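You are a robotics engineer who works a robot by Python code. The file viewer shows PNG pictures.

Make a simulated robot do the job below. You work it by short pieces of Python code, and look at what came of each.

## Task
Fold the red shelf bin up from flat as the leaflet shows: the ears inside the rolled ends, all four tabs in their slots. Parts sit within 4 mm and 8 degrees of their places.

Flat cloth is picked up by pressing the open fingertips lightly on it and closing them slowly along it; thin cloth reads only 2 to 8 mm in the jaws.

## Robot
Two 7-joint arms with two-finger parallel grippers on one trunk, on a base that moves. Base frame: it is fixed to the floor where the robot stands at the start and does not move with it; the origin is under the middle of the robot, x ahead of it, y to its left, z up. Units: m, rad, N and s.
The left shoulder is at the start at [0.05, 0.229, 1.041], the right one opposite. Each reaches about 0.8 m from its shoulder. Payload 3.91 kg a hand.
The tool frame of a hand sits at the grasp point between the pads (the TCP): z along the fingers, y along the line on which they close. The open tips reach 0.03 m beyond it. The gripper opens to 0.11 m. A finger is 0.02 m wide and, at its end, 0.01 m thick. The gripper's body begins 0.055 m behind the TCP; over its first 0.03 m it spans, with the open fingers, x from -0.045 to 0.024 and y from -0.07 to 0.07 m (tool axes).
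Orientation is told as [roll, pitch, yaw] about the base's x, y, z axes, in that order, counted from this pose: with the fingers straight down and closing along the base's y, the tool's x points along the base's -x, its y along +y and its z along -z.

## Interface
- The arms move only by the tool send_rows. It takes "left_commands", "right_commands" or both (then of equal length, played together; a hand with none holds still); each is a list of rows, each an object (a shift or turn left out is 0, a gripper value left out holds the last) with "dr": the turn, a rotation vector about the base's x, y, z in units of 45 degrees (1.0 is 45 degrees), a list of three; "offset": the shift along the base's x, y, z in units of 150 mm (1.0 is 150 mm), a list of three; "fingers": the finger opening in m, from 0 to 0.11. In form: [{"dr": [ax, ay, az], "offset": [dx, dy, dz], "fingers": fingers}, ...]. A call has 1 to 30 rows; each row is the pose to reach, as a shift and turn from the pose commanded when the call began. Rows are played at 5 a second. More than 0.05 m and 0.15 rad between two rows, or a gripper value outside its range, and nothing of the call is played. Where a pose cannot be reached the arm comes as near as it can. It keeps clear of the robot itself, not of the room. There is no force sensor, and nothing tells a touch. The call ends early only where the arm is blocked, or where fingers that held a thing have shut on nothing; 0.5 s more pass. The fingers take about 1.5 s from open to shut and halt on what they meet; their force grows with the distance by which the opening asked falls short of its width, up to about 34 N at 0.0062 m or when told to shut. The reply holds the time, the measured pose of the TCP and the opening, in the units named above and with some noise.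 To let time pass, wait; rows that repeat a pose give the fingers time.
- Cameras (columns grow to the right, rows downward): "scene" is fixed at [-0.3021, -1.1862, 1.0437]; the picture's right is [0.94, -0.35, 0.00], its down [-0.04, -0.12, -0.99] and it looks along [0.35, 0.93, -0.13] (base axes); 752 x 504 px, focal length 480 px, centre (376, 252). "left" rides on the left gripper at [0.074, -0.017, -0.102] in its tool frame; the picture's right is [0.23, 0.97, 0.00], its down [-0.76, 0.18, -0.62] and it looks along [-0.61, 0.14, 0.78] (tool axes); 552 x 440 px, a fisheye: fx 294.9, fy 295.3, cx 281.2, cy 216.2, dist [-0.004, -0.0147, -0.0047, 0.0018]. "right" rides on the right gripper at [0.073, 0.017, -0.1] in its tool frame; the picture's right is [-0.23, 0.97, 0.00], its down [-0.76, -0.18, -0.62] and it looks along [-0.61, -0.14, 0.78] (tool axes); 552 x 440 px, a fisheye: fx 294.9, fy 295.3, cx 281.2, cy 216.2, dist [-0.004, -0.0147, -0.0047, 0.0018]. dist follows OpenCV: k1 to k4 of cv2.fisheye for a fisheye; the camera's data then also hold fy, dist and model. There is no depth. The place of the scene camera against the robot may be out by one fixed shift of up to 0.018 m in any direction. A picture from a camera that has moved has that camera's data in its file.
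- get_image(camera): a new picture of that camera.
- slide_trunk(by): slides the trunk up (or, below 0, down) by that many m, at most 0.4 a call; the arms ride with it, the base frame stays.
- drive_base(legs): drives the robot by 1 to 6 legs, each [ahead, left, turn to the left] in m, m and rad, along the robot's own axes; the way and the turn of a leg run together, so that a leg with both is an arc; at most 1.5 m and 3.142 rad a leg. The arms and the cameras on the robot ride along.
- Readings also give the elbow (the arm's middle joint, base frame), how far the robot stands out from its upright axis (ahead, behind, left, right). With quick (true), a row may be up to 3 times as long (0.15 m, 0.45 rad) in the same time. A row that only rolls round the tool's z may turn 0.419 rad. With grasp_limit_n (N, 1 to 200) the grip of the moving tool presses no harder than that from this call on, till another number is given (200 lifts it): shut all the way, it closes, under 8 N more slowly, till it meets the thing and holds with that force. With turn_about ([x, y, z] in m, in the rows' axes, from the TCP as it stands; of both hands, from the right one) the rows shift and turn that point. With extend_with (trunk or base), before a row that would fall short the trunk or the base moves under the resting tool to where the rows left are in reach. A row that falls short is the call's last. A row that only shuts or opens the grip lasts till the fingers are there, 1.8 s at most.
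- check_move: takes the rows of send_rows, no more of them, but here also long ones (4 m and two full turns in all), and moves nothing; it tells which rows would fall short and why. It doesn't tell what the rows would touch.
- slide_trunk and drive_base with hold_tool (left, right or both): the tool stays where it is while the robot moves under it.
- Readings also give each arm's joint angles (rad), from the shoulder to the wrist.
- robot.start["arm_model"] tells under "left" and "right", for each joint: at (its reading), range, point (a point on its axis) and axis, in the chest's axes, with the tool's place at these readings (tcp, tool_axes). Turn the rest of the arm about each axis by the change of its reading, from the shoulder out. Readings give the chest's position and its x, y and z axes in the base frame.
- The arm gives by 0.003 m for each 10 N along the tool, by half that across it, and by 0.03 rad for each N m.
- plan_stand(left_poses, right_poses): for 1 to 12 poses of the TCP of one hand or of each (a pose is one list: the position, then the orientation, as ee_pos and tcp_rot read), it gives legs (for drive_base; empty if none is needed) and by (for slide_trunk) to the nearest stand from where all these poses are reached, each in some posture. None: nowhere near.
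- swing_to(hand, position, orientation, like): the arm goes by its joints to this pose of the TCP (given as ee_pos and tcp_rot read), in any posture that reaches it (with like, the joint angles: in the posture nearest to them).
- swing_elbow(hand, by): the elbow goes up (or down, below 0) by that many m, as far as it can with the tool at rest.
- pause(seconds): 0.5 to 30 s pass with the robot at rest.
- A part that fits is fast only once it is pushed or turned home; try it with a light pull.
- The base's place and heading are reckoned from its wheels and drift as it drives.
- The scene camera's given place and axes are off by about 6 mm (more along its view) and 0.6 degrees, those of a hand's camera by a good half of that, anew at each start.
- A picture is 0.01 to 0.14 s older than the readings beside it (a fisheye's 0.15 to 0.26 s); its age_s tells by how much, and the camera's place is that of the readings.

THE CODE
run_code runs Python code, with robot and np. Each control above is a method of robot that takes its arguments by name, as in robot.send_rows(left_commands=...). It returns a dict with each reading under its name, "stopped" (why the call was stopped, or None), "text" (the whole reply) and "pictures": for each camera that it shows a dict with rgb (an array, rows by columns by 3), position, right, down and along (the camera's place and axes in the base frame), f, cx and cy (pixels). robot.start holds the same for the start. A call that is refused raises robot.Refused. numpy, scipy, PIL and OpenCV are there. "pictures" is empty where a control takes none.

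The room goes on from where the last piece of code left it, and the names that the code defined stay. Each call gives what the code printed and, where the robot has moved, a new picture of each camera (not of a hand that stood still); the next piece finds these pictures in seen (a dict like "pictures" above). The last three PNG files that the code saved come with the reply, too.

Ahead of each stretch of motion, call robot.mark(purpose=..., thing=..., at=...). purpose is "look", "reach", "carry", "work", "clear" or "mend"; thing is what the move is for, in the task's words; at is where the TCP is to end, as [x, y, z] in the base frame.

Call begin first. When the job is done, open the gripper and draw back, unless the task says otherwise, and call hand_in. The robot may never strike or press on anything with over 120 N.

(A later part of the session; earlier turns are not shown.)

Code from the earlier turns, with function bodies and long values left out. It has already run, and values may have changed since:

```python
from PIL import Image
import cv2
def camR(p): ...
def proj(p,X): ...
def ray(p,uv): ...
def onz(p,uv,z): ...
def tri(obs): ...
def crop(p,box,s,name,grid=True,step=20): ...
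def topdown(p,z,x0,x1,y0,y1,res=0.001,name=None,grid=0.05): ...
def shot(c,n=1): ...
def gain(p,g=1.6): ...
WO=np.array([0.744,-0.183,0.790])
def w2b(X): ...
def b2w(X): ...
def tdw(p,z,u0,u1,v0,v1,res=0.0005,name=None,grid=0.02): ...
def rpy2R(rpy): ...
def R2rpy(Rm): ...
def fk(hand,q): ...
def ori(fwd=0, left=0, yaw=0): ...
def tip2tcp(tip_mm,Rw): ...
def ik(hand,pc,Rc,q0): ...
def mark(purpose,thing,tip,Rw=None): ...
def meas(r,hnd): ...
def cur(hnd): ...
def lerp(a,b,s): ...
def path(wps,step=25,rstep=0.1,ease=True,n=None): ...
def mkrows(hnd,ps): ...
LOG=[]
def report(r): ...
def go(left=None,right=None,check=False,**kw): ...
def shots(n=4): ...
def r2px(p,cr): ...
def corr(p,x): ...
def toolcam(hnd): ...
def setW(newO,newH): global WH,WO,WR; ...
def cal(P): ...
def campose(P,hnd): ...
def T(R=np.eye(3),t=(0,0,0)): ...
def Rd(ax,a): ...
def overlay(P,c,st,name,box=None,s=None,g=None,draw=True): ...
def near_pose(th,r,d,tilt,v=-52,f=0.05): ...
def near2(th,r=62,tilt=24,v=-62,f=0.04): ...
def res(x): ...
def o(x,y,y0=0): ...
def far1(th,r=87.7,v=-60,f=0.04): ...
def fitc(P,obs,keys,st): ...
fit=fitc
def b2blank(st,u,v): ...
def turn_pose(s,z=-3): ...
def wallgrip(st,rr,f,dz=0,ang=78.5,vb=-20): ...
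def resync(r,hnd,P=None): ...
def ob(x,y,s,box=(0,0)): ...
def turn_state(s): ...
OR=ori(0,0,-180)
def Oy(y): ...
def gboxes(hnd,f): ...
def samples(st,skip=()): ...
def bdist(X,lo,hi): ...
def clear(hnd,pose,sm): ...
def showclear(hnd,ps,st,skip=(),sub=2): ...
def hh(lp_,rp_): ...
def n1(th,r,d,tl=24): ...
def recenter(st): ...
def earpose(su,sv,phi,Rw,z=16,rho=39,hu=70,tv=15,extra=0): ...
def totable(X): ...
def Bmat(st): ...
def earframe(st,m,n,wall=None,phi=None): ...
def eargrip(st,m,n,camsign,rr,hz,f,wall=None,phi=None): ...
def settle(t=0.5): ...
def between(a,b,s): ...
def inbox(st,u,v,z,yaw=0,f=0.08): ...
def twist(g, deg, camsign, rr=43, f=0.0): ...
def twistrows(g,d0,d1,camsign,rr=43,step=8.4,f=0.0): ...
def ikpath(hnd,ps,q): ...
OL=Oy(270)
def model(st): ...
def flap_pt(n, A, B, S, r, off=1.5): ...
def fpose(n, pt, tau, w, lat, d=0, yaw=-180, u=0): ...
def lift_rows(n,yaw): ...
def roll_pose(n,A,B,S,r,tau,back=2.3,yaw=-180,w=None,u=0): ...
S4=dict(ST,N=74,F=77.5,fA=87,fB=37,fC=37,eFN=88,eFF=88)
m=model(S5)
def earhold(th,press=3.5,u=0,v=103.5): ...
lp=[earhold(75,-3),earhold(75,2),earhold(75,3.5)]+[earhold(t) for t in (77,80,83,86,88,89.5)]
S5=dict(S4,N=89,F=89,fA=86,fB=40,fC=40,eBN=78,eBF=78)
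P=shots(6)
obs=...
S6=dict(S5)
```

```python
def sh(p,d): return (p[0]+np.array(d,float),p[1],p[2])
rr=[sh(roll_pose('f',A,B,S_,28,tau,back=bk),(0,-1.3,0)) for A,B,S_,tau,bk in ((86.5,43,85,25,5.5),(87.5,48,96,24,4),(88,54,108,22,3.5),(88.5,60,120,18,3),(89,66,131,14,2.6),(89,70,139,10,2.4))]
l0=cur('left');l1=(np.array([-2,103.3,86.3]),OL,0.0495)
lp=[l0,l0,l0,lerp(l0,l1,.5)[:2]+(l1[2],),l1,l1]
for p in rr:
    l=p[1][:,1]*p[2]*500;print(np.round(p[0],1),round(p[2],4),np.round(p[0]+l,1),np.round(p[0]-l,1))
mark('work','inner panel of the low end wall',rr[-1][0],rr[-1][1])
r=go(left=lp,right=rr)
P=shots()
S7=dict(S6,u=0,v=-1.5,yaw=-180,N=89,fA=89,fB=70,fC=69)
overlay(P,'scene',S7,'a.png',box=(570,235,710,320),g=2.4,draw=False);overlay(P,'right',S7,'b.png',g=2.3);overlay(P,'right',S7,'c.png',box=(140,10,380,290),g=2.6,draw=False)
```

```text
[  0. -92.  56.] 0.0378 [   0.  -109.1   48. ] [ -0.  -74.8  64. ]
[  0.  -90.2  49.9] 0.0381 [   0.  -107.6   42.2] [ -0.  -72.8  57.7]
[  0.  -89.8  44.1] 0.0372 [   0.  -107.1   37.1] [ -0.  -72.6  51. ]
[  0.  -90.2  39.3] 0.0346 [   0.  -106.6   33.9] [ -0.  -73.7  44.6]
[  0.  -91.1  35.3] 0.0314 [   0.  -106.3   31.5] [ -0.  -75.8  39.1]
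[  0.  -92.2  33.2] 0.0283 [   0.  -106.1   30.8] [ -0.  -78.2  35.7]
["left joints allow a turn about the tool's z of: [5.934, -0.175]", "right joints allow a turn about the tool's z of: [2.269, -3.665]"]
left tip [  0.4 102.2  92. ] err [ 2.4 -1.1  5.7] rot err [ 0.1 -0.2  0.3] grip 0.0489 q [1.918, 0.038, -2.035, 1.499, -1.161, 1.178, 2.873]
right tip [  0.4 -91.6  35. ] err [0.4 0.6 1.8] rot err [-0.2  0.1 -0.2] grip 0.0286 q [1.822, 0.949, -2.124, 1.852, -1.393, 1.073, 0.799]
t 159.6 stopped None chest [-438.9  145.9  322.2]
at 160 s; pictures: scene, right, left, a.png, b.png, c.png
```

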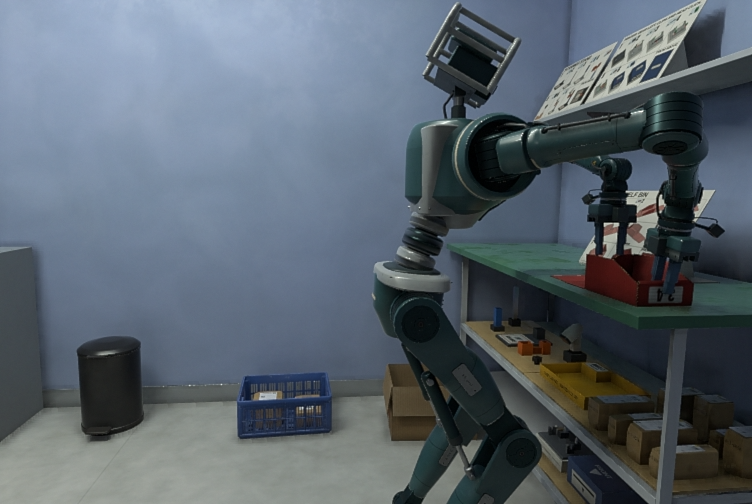

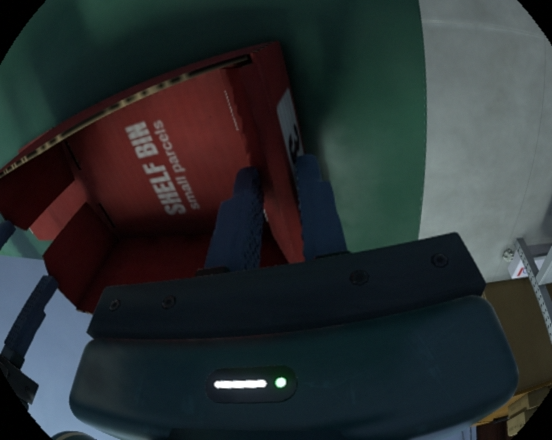

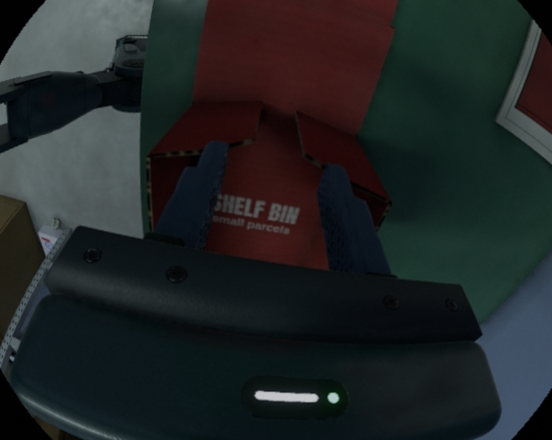

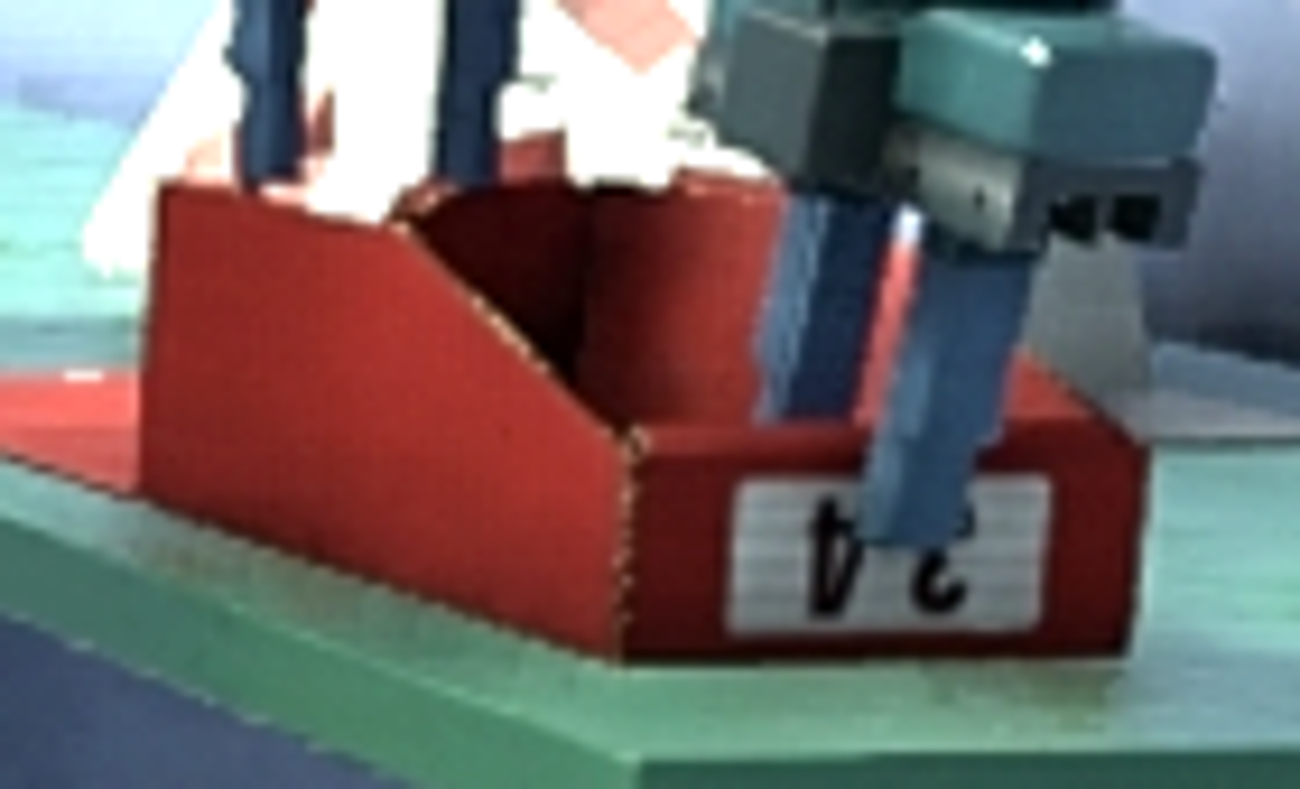

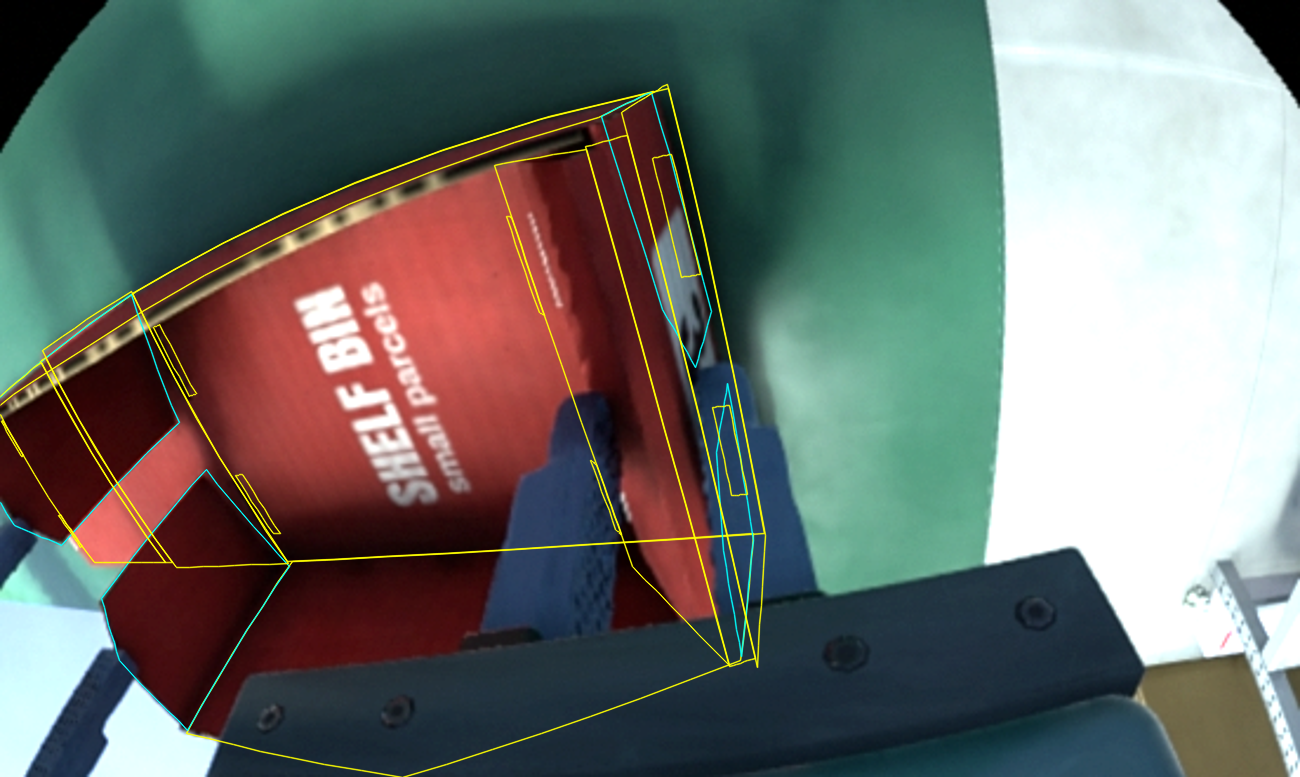

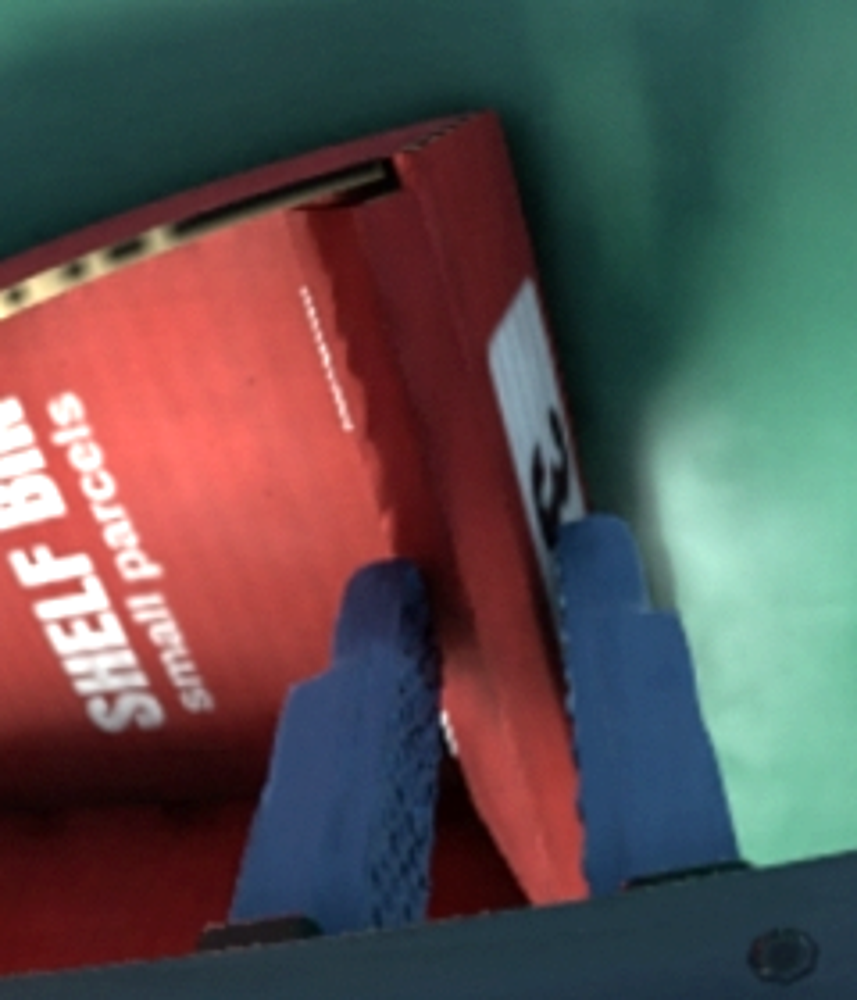

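```python
rr=[sh(roll_pose('f',A,B,S_,r_,tau,back=bk),(0,-0.6,0)) for A,B,S_,r_,tau,bk in ((90,75,149,30,6,2.2),(90,79,158,33,3,2),(90,83,166,35,0,1.8),(90,86,173,36,0,1.6))]
rr+=[(np.array([0,-99.5,18.]),OR,0.0)]
for p in rr:
    l=p[1][:,1]*p[2]*500;print(np.round(p[0],1),round(p[2],4),np.round(p[0]+l,1),np.round(p[0]-l,1))
mark('work','inner panel of the low end wall, tabs into slots',rr[-1][0],rr[-1][1])
r=go(right=rr)
P=settle()
S7=dict(S6,u=0,v=-0.5,yaw=-180,N=88,fA=90,fB=90,fC=90)
overlay(P,'scene',S7,'a.png',box=(570,235,710,320),g=2.4,draw=False);overlay(P,'right',S7,'b.png',g=2.3);overlay(P,'right',S7,'c.png',box=(140,10,380,290),g=2.6,draw=False)
```

```text
[  0.  -92.4  28.5] 0.0258 [   0.  -105.2   27.2] [ -0.  -79.5  29.9]
[  0.  -93.8  23.7] 0.0227 [   0.  -105.1   23.1] [ -0.  -82.4  24.3]
[  0.  -95.6  20.3] 0.0187 [   0.  -104.9   20.3] [ -0.  -86.2  20.3]
[  0.  -97.5  17.9] 0.0145 [   0.  -104.7   17.9] [ -0.  -90.2  17.9]
[  0.  -99.5  18. ] 0.0 [  0.  -99.5  18. ] [  0.  -99.5  18. ]
["right joints allow a turn about the tool's z of: [2.094, -3.84]"]
left tip [  0.3 102.2  92. ] err [ 2.3 -1.1  5.7] rot err [ 0.2 -0.2  0.3] grip 0.0489 q [1.918, 0.038, -2.035, 1.499, -1.161, 1.18, 2.871]
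right tip [   0.9 -100.7   21.5] err [ 0.9 -1.2  3.5] rot err [-0.2 -0.3 -0.1] grip 0.0101 q [1.831, 0.853, -2.173, 1.857, -1.517, 1.138, 0.939]
t 160.8 stopped None chest [-439.3  145.5  322.4]
left tip [  0.5 102.7  91.7] err [ 2.5 -0.6  5.4] rot err [ 0.2 -0.2  0.3] grip 0.0484
right tip [  -0.8 -100.5   21. ] err [-0.8 -1.   3. ] rot err [-0.2 -0.2 -0.1] grip 0.0084
at 162 s; pictures: scene, right, a.png, b.png, c.png
```

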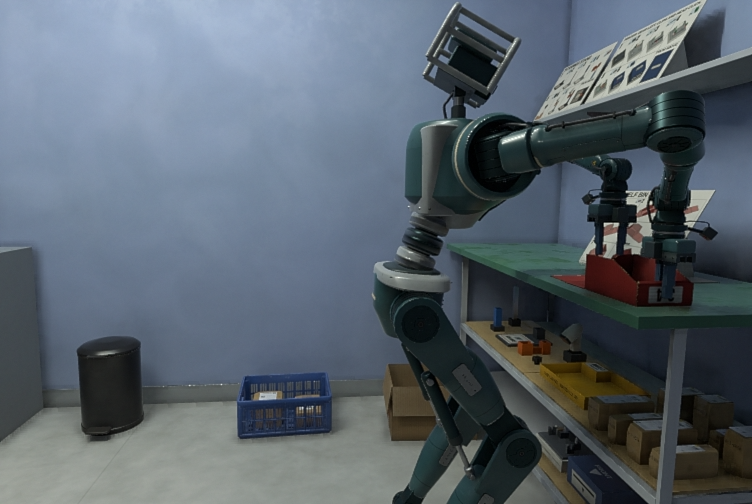

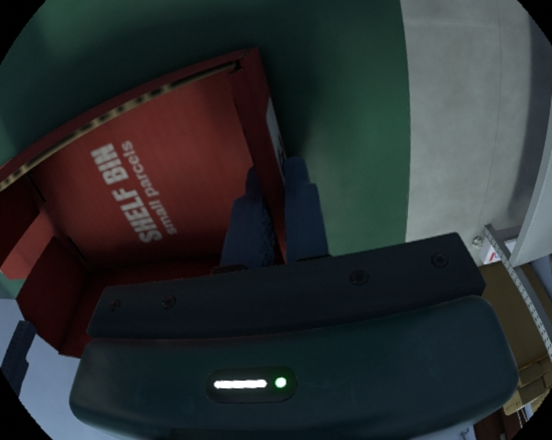

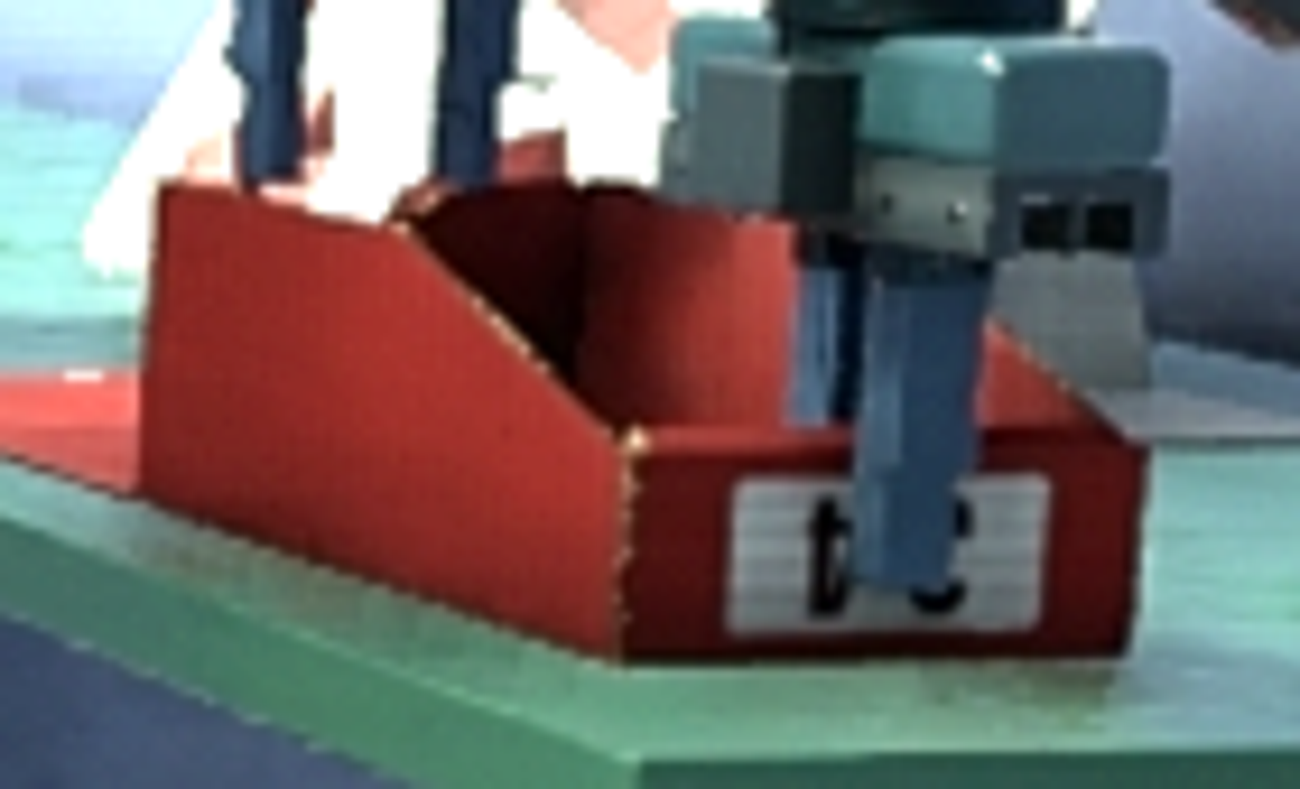

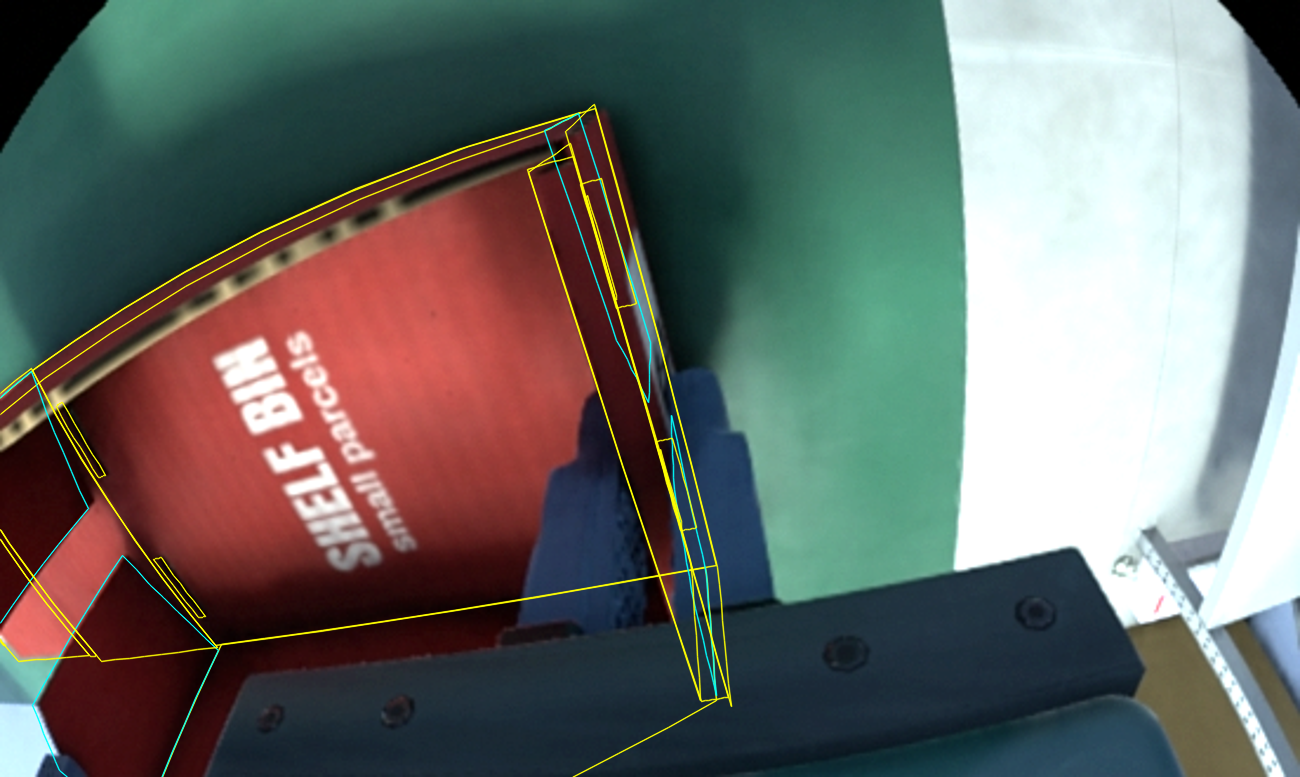

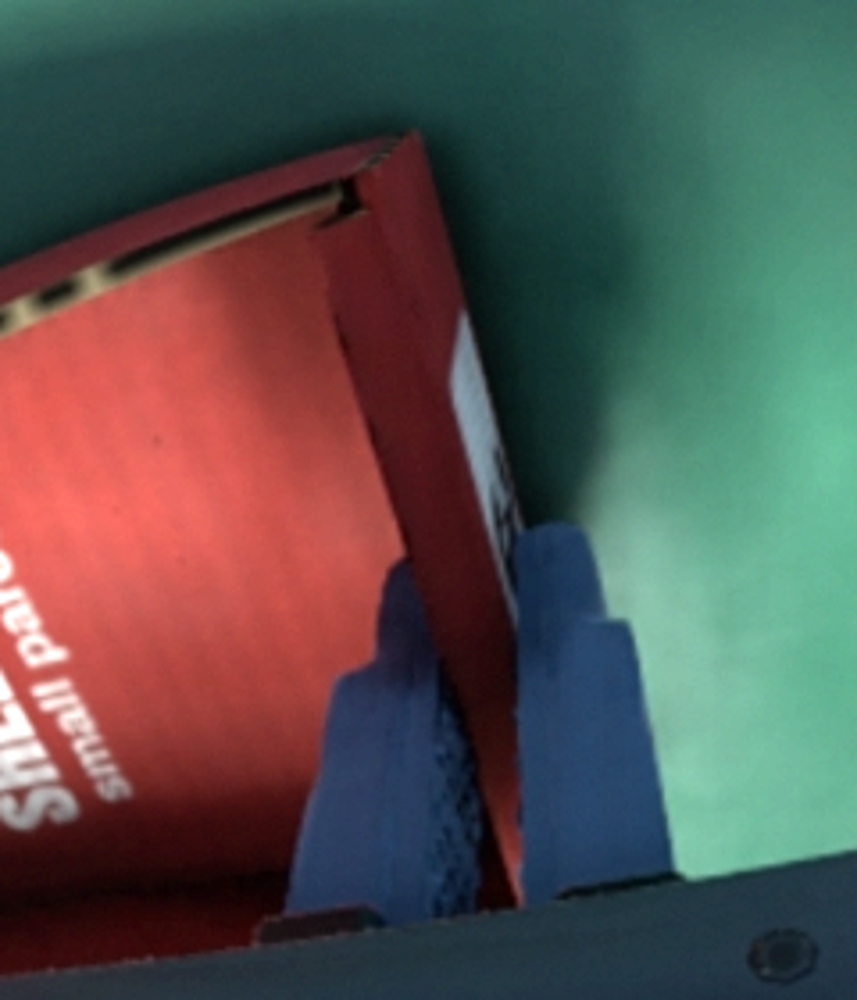

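```python
P0=shots(8)
rr=[(np.array([0,-100,z]),OR,0.0) for z in (17,14,11,8,6)]
mark('work','inner panel of the low end wall, tabs into slots',rr[-1][0],rr[-1][1])
r=go(right=rr,grasp_limit_n=15)
P=shots(8);print(campose(P,'right'))
a=overlay(P0,'scene',S7,None,box=(625,268,705,310),g=2.4,draw=False,s=14);b=overlay(P,'scene',S7,None,box=(625,268,705,310),g=2.4,draw=False,s=14)
Image.fromarray(np.vstack([a,b])).save('a.png')
overlay(P,'right',S7,'c.png',box=(140,10,380,290),g=2.6,draw=False);
```

```text
["right joints allow a turn about the tool's z of: [2.094, -3.84]"]
left tip [  0.2 102.5  91.9] err [ 2.2 -0.8  5.6] rot err [ 0.2 -0.2  0.3] grip 0.0484 q [1.916, 0.038, -2.037, 1.496, -1.162, 1.178, 2.871]
right tip [  -0.1 -100.3   17.1] err [-0.1 -0.3 11.1] rot err [-0.3 -0.4 -0.1] grip 0.0089 q [1.817, 0.85, -2.175, 1.848, -1.529, 1.129, 0.939]
t 163.3 stopped None chest [-440.5  145.2  321.8]
[  -1.048  -100.0968   15.9165]
at 163 s; pictures: scene, right, a.png, c.png
```

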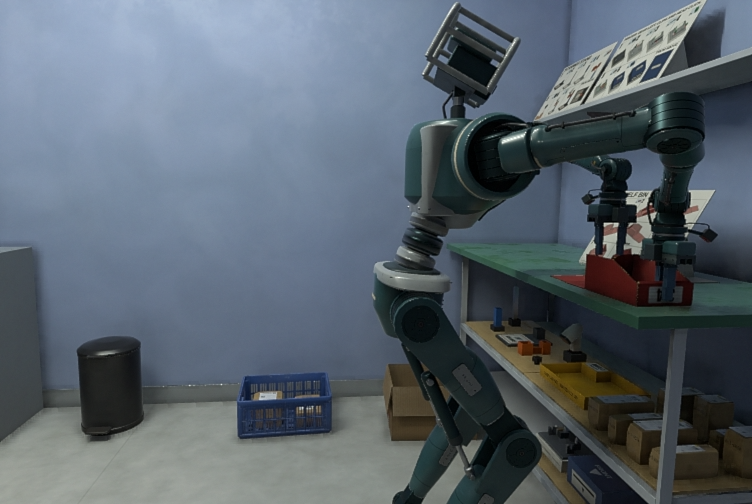

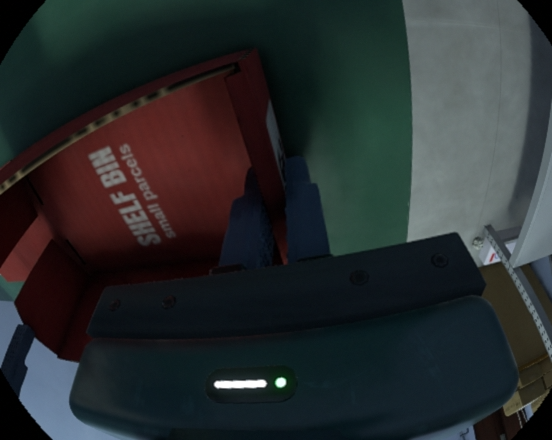

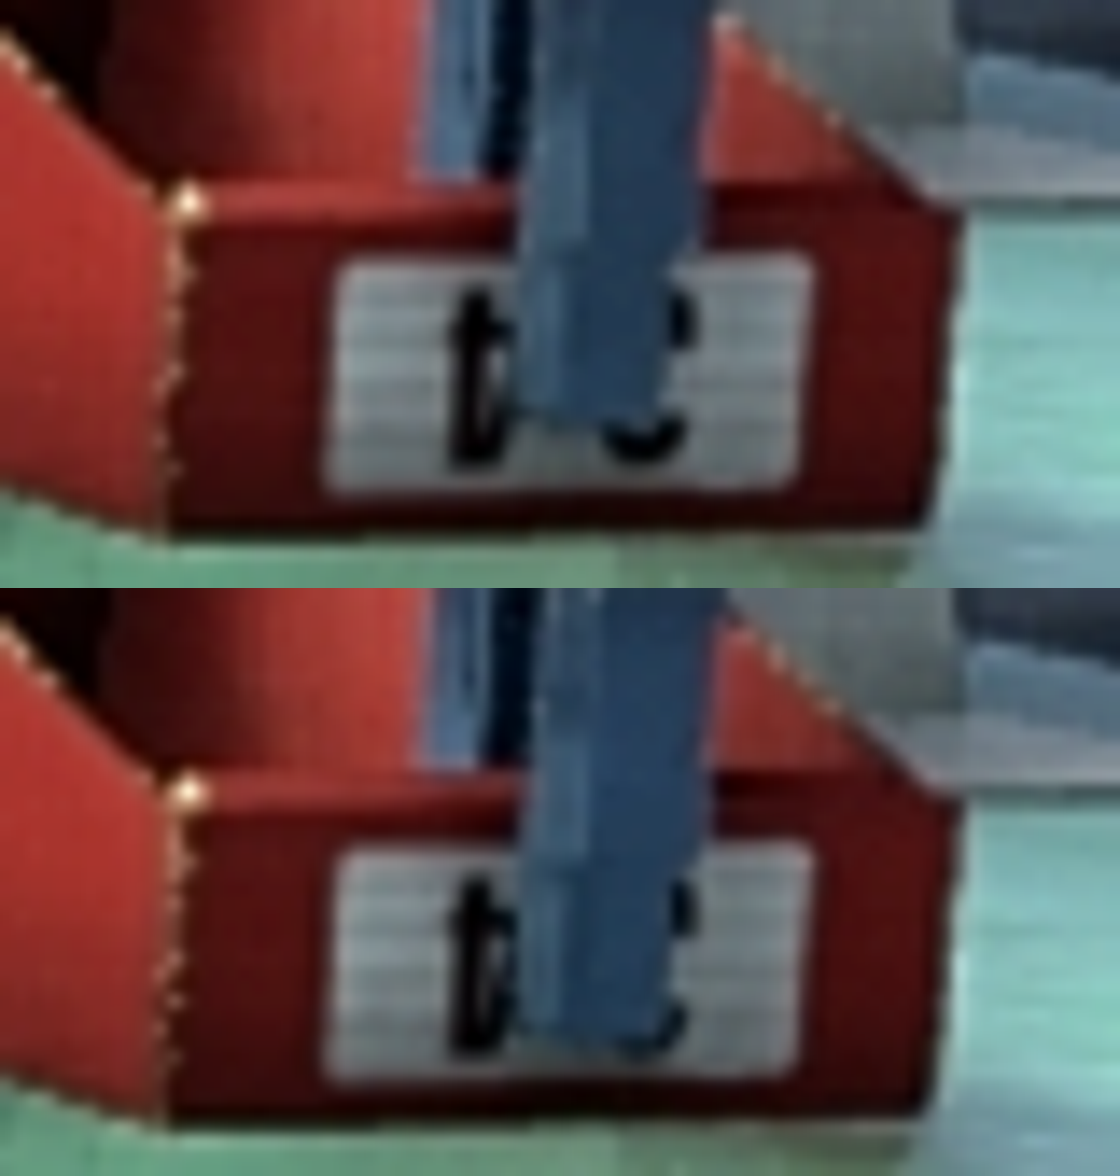

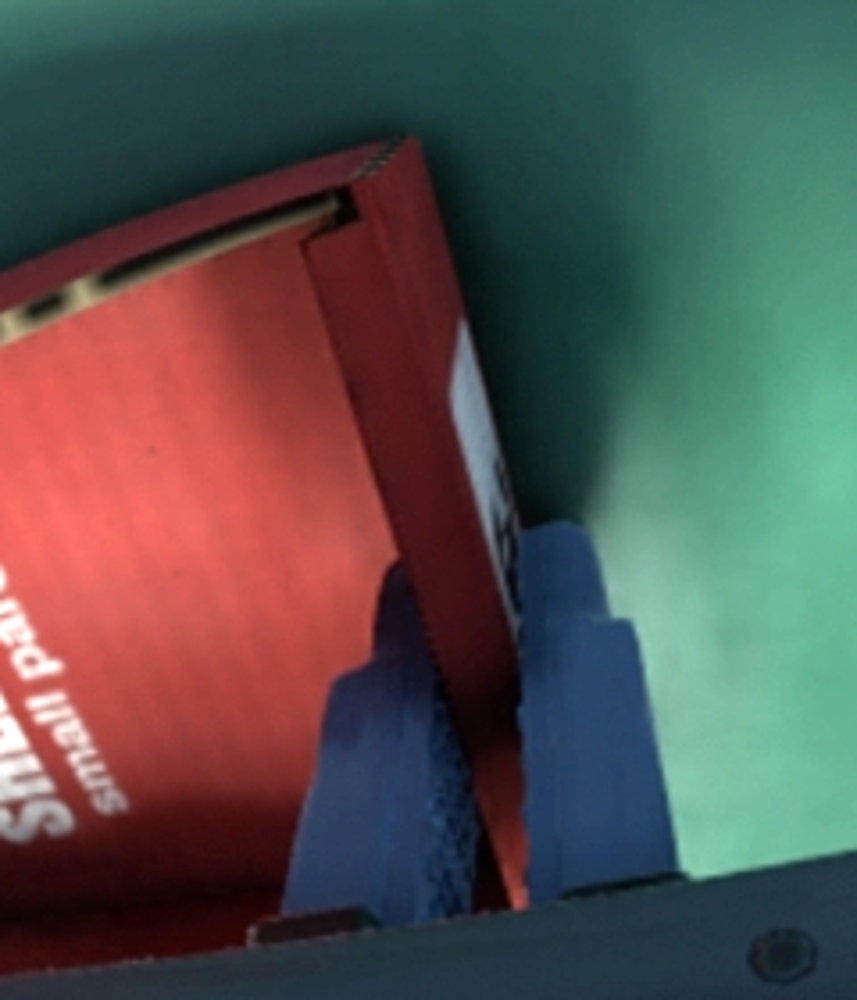

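```python
rr=[(np.array([0,-100,13.]),OR,0.0),(np.array([0,-99,18.]),OR,0.014),(np.array([0,-95,20.]),OR,0.026),(np.array([0,-90,21.]),OR,0.038)]
mark('work','check that the tabs of the low end hold',rr[-1][0],rr[-1][1])
r=go(right=rr)
P=shots(8);print(campose(P,'right'))
a=overlay(P0,'scene',S7,None,box=(625,268,705,310),g=2.4,draw=False,s=14);b=overlay(P,'scene',S7,None,box=(625,268,705,310),g=2.4,draw=False,s=14)
Image.fromarray(np.vstack([a,b])).save('a.png')
overlay(P,'right',S7,'c.png',box=(140,10,380,290),g=2.6,draw=False);
```

```text
["right joints allow a turn about the tool's z of: [2.094, -3.84]"]
left tip [  0.3 102.6  91.9] err [ 2.3 -0.7  5.6] rot err [ 0.2 -0.1  0.3] grip 0.0491 q [1.918, 0.038, -2.035, 1.499, -1.161, 1.18, 2.873]
right tip [  0.  -91.4  21. ] err [ 0.  -1.4  0. ] rot err [ 0.1 -0.3 -0. ] grip 0.0387 q [1.838, 0.831, -2.183, 1.861, -1.51, 1.122, 0.96]
t 164.5 stopped None chest [-438.9  146.3  321.5]
[ -1.871  -91.5932  20.9385]
at 164 s; pictures: scene, right, a.png, c.png
```

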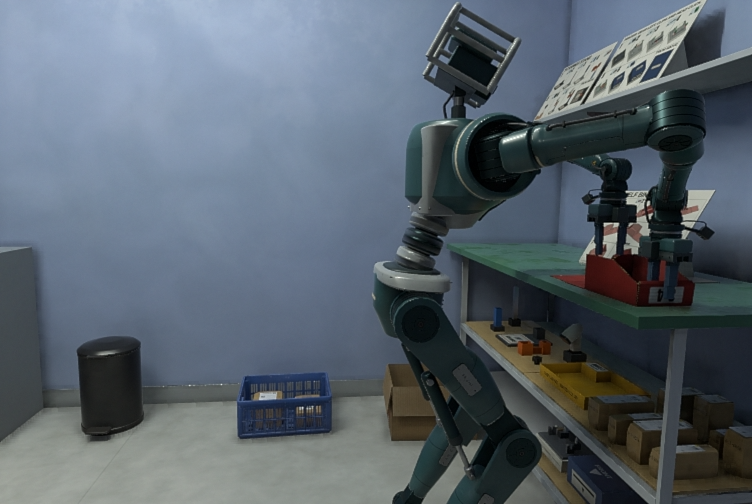

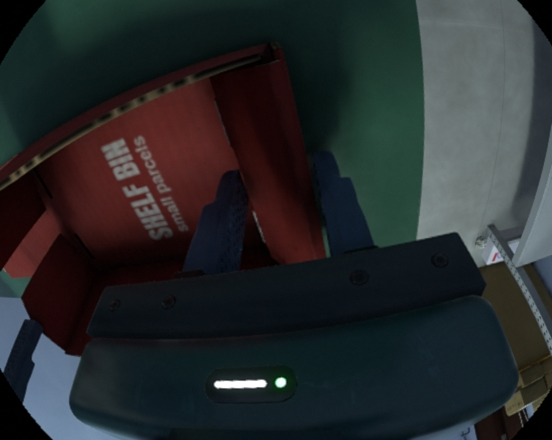

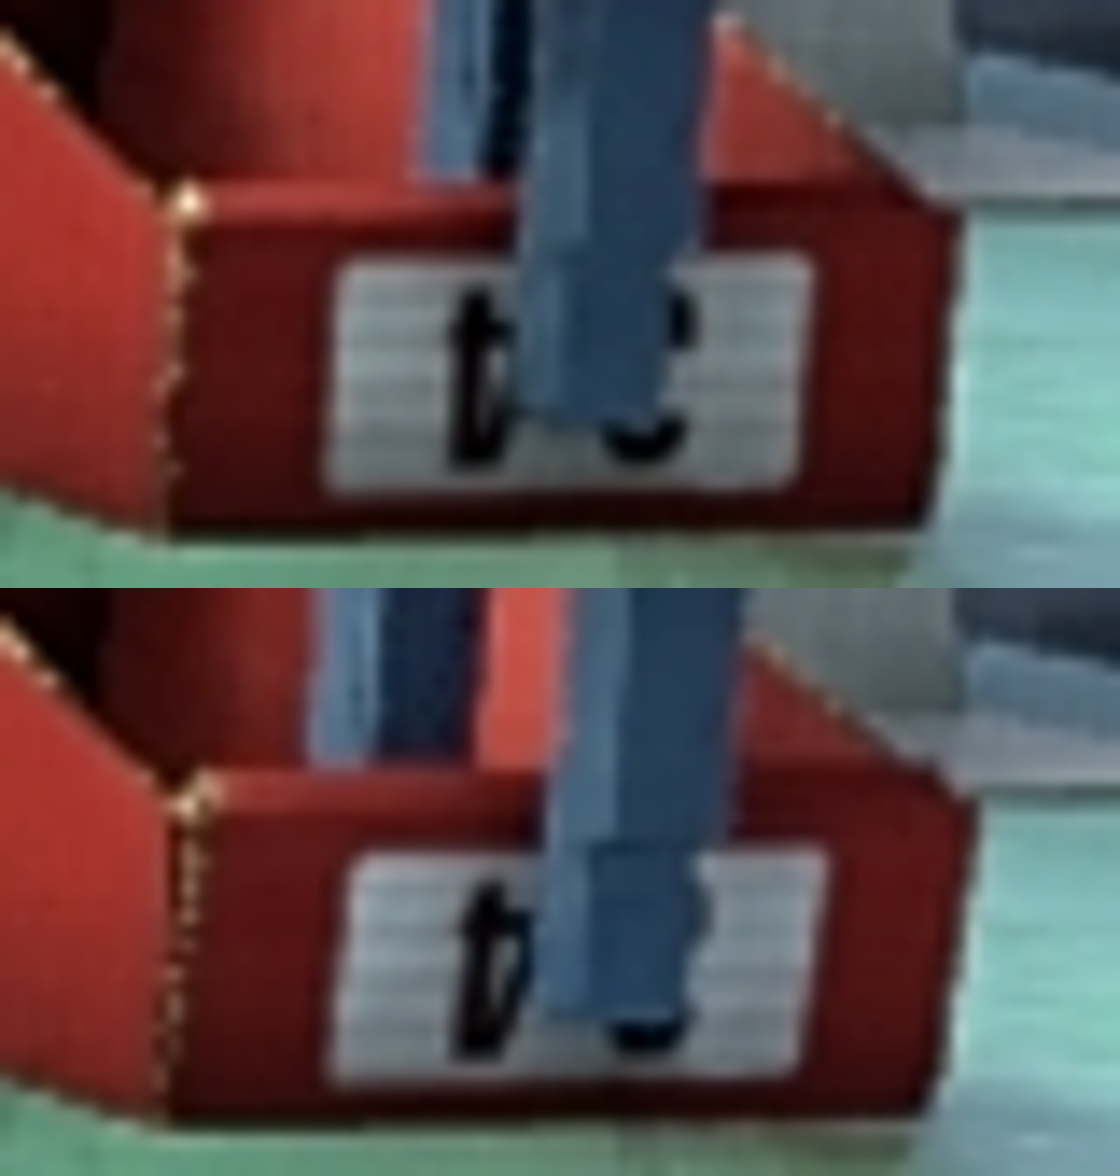

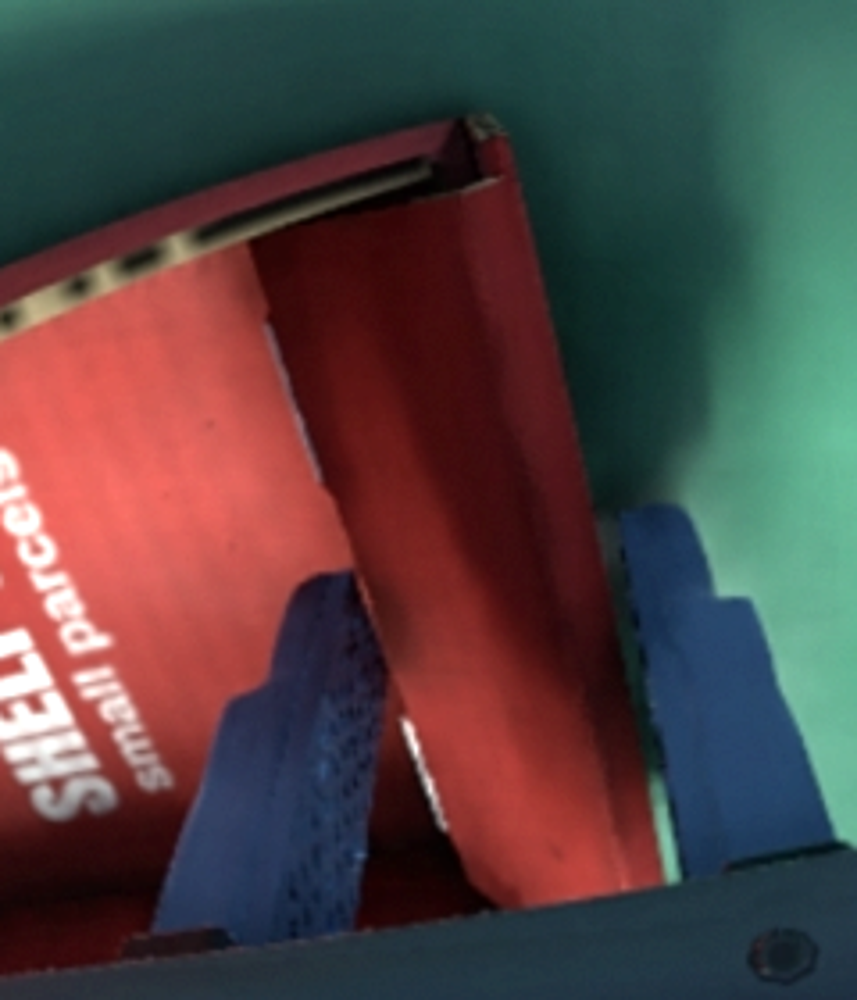

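```python
P1=P
for i in range(-8,0):
    r_=LOG[i][0];print(i,r_['t'],list(r_['pictures'].keys()))
print(WO,b2w(P['scene']['position'])*1000)
import os;print(sorted(os.listdir('.')))
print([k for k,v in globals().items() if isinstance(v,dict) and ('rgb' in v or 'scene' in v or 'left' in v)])
```

```text
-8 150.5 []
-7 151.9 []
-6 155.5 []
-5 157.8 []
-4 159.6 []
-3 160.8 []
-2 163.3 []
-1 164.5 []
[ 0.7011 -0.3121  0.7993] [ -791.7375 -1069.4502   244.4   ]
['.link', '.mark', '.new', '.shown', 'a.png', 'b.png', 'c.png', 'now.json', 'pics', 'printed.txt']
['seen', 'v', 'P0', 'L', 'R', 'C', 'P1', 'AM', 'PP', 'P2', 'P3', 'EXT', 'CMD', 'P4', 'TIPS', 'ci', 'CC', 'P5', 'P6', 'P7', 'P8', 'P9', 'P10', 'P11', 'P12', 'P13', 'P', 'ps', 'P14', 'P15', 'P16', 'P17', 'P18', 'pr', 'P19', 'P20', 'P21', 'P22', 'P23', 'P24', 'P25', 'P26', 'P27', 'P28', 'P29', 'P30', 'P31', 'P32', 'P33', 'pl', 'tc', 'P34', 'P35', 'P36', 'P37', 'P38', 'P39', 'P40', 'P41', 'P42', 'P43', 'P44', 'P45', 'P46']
at 164 s; pictures: none, as the robot has not moved
```

```python
fs=sorted(os.listdir('pics'));print(len(fs),fs[-30:])
```

```text
1932 ['920_left.json', '920_left.png', '921_left.json', '921_left.png', '922_left.json', '922_left.png', '923_left.json', '923_left.png', '924_right.json', '924_right.png', '925_right.json', '925_right.png', '926_right.json', '926_right.png', '927_right.json', '927_right.png', '928_right.json', '928_right.png', '929_right.json', '929_right.png', '930_right.json', '930_right.png', '931_right.json', '931_right.png', '932_left.json', '932_left.png', '932_right.json', '932_right.png', '932_scene.json', '932_scene.png']
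at 164 s; pictures: none, as the robot has not moved
```

```python
import json,re
idx=sorted(int(f_.split('_')[0]) for f_ in fs if f_.endswith('_right.png'))
print(open('pics/%03d_right.json'%idx[-1]).read())
def loadpic(i,c):
    d=json.load(open('pics/%03d_%s.json'%(i,c)));return d,np.array(Image.open('pics/%03d_%s.png'%(i,c)).convert('RGB'))
prev=None;groups=[]
for i in idx[-100:]:
    d,im=loadpic(i,'right');sm=cv2.blur(im.astype(float),(3,3))
    if prev is None or (np.abs(sm-prev).max(-1)>25).sum()>60: groups.append([])
    groups[-1].append(i);prev=sm
print(groups)
```

```text
{"position": [0.7469, -0.4339, 0.9513], "right": [-0.4342, -0.9008, -0.0022], "down": [-0.7074, 0.3394, 0.6201], "along": [-0.5578, 0.2708, -0.7846], "f": 294.9, "cx": 281.2, "cy": 216.2, "fy": 295.3, "dist": [-0.004, -0.0147, -0.0047, 0.0018], "model": "fisheye", "age_s": 0.219}
[[646, 647], [654, 655], [665, 666, 667, 668, 669, 671, 680, 681, 682, 683], [693, 694, 695, 696, 697], [707, 708, 709, 710, 711, 724, 725, 726, 727, 728, 729], [739], [740], [741, 742, 743, 756, 757, 758, 759, 760, 761, 763], [773, 774, 775, 776, 777, 790, 791, 792, 793, 794, 795], [805, 806, 807], [808], [809, 822, 823, 824, 825, 826, 827], [837, 838, 839, 840, 841], [852, 853, 854, 855, 856, 873], [874, 875, 876, 877, 878, 879, 880], [898, 899, 900, 901, 902, 903, 904, 905, 906], [924, 925, 926, 927], [928], [929, 930, 931, 932]]
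at 164 s; pictures: none, as the robot has not moved
```

```python
def avgpic(ids,c):
    ds=[loadpic(i,c) for i in ids];d=dict(ds[-1][0])
    for k_ in('position','right','down','along'): d[k_]=np.mean([x[0][k_] for x in ds],0)
    d['rgb']=np.mean([x[1] for x in ds],0).round().astype(np.uint8);d['f32']=np.mean([x[1] for x in ds],0);return d
STG={'flat':[693,694,695,696,697],'s45':[724,725,726,727,728,729],'jam':[756,757,758,759,760,761],'s80':[790,791,792,793,794,795],'s80u':[822,823,824,825,826,827],'s143':[838,839,840,841],'pinch':[874,875,876,877,878,879,880],'slid':[900,901,902,903,904,905,906],'open':[928,929,930,931,932]}
RP={k_:avgpic(v_,'right') for k_,v_ in STG.items()}
def zoom(p,box,s,g=2.5,gam=0.8):
    a=p.get('f32',p['rgb']).astype(np.float32)[box[1]:box[3],box[0]:box[2]]
    a=cv2.resize(a,None,fx=s,fy=s,interpolation=cv2.INTER_CUBIC)
    return (np.clip(a*g/255,0,1)**gam*255).astype(np.uint8)
ims=[zoom(RP[k_],b_,10) for k_,b_ in (('s80u',(255,25,320,80)),('s143',(225,35,290,90)),('pinch',(210,40,275,95)),('open',(230,35,295,90)))]
Image.fromarray(np.vstack([np.hstack(ims[:2]),np.hstack(ims[2:])])).save('a.png')
Image.fromarray(zoom(RP['s80u'],(240,20,380,270),4.4,g=2)).save('b.png')
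Image.fromarray(zoom(RP['flat'],(70,90,210,200),9,g=1.5)).save('c.png')
```

```text
at 164 s; pictures: a.png, b.png, c.png
```

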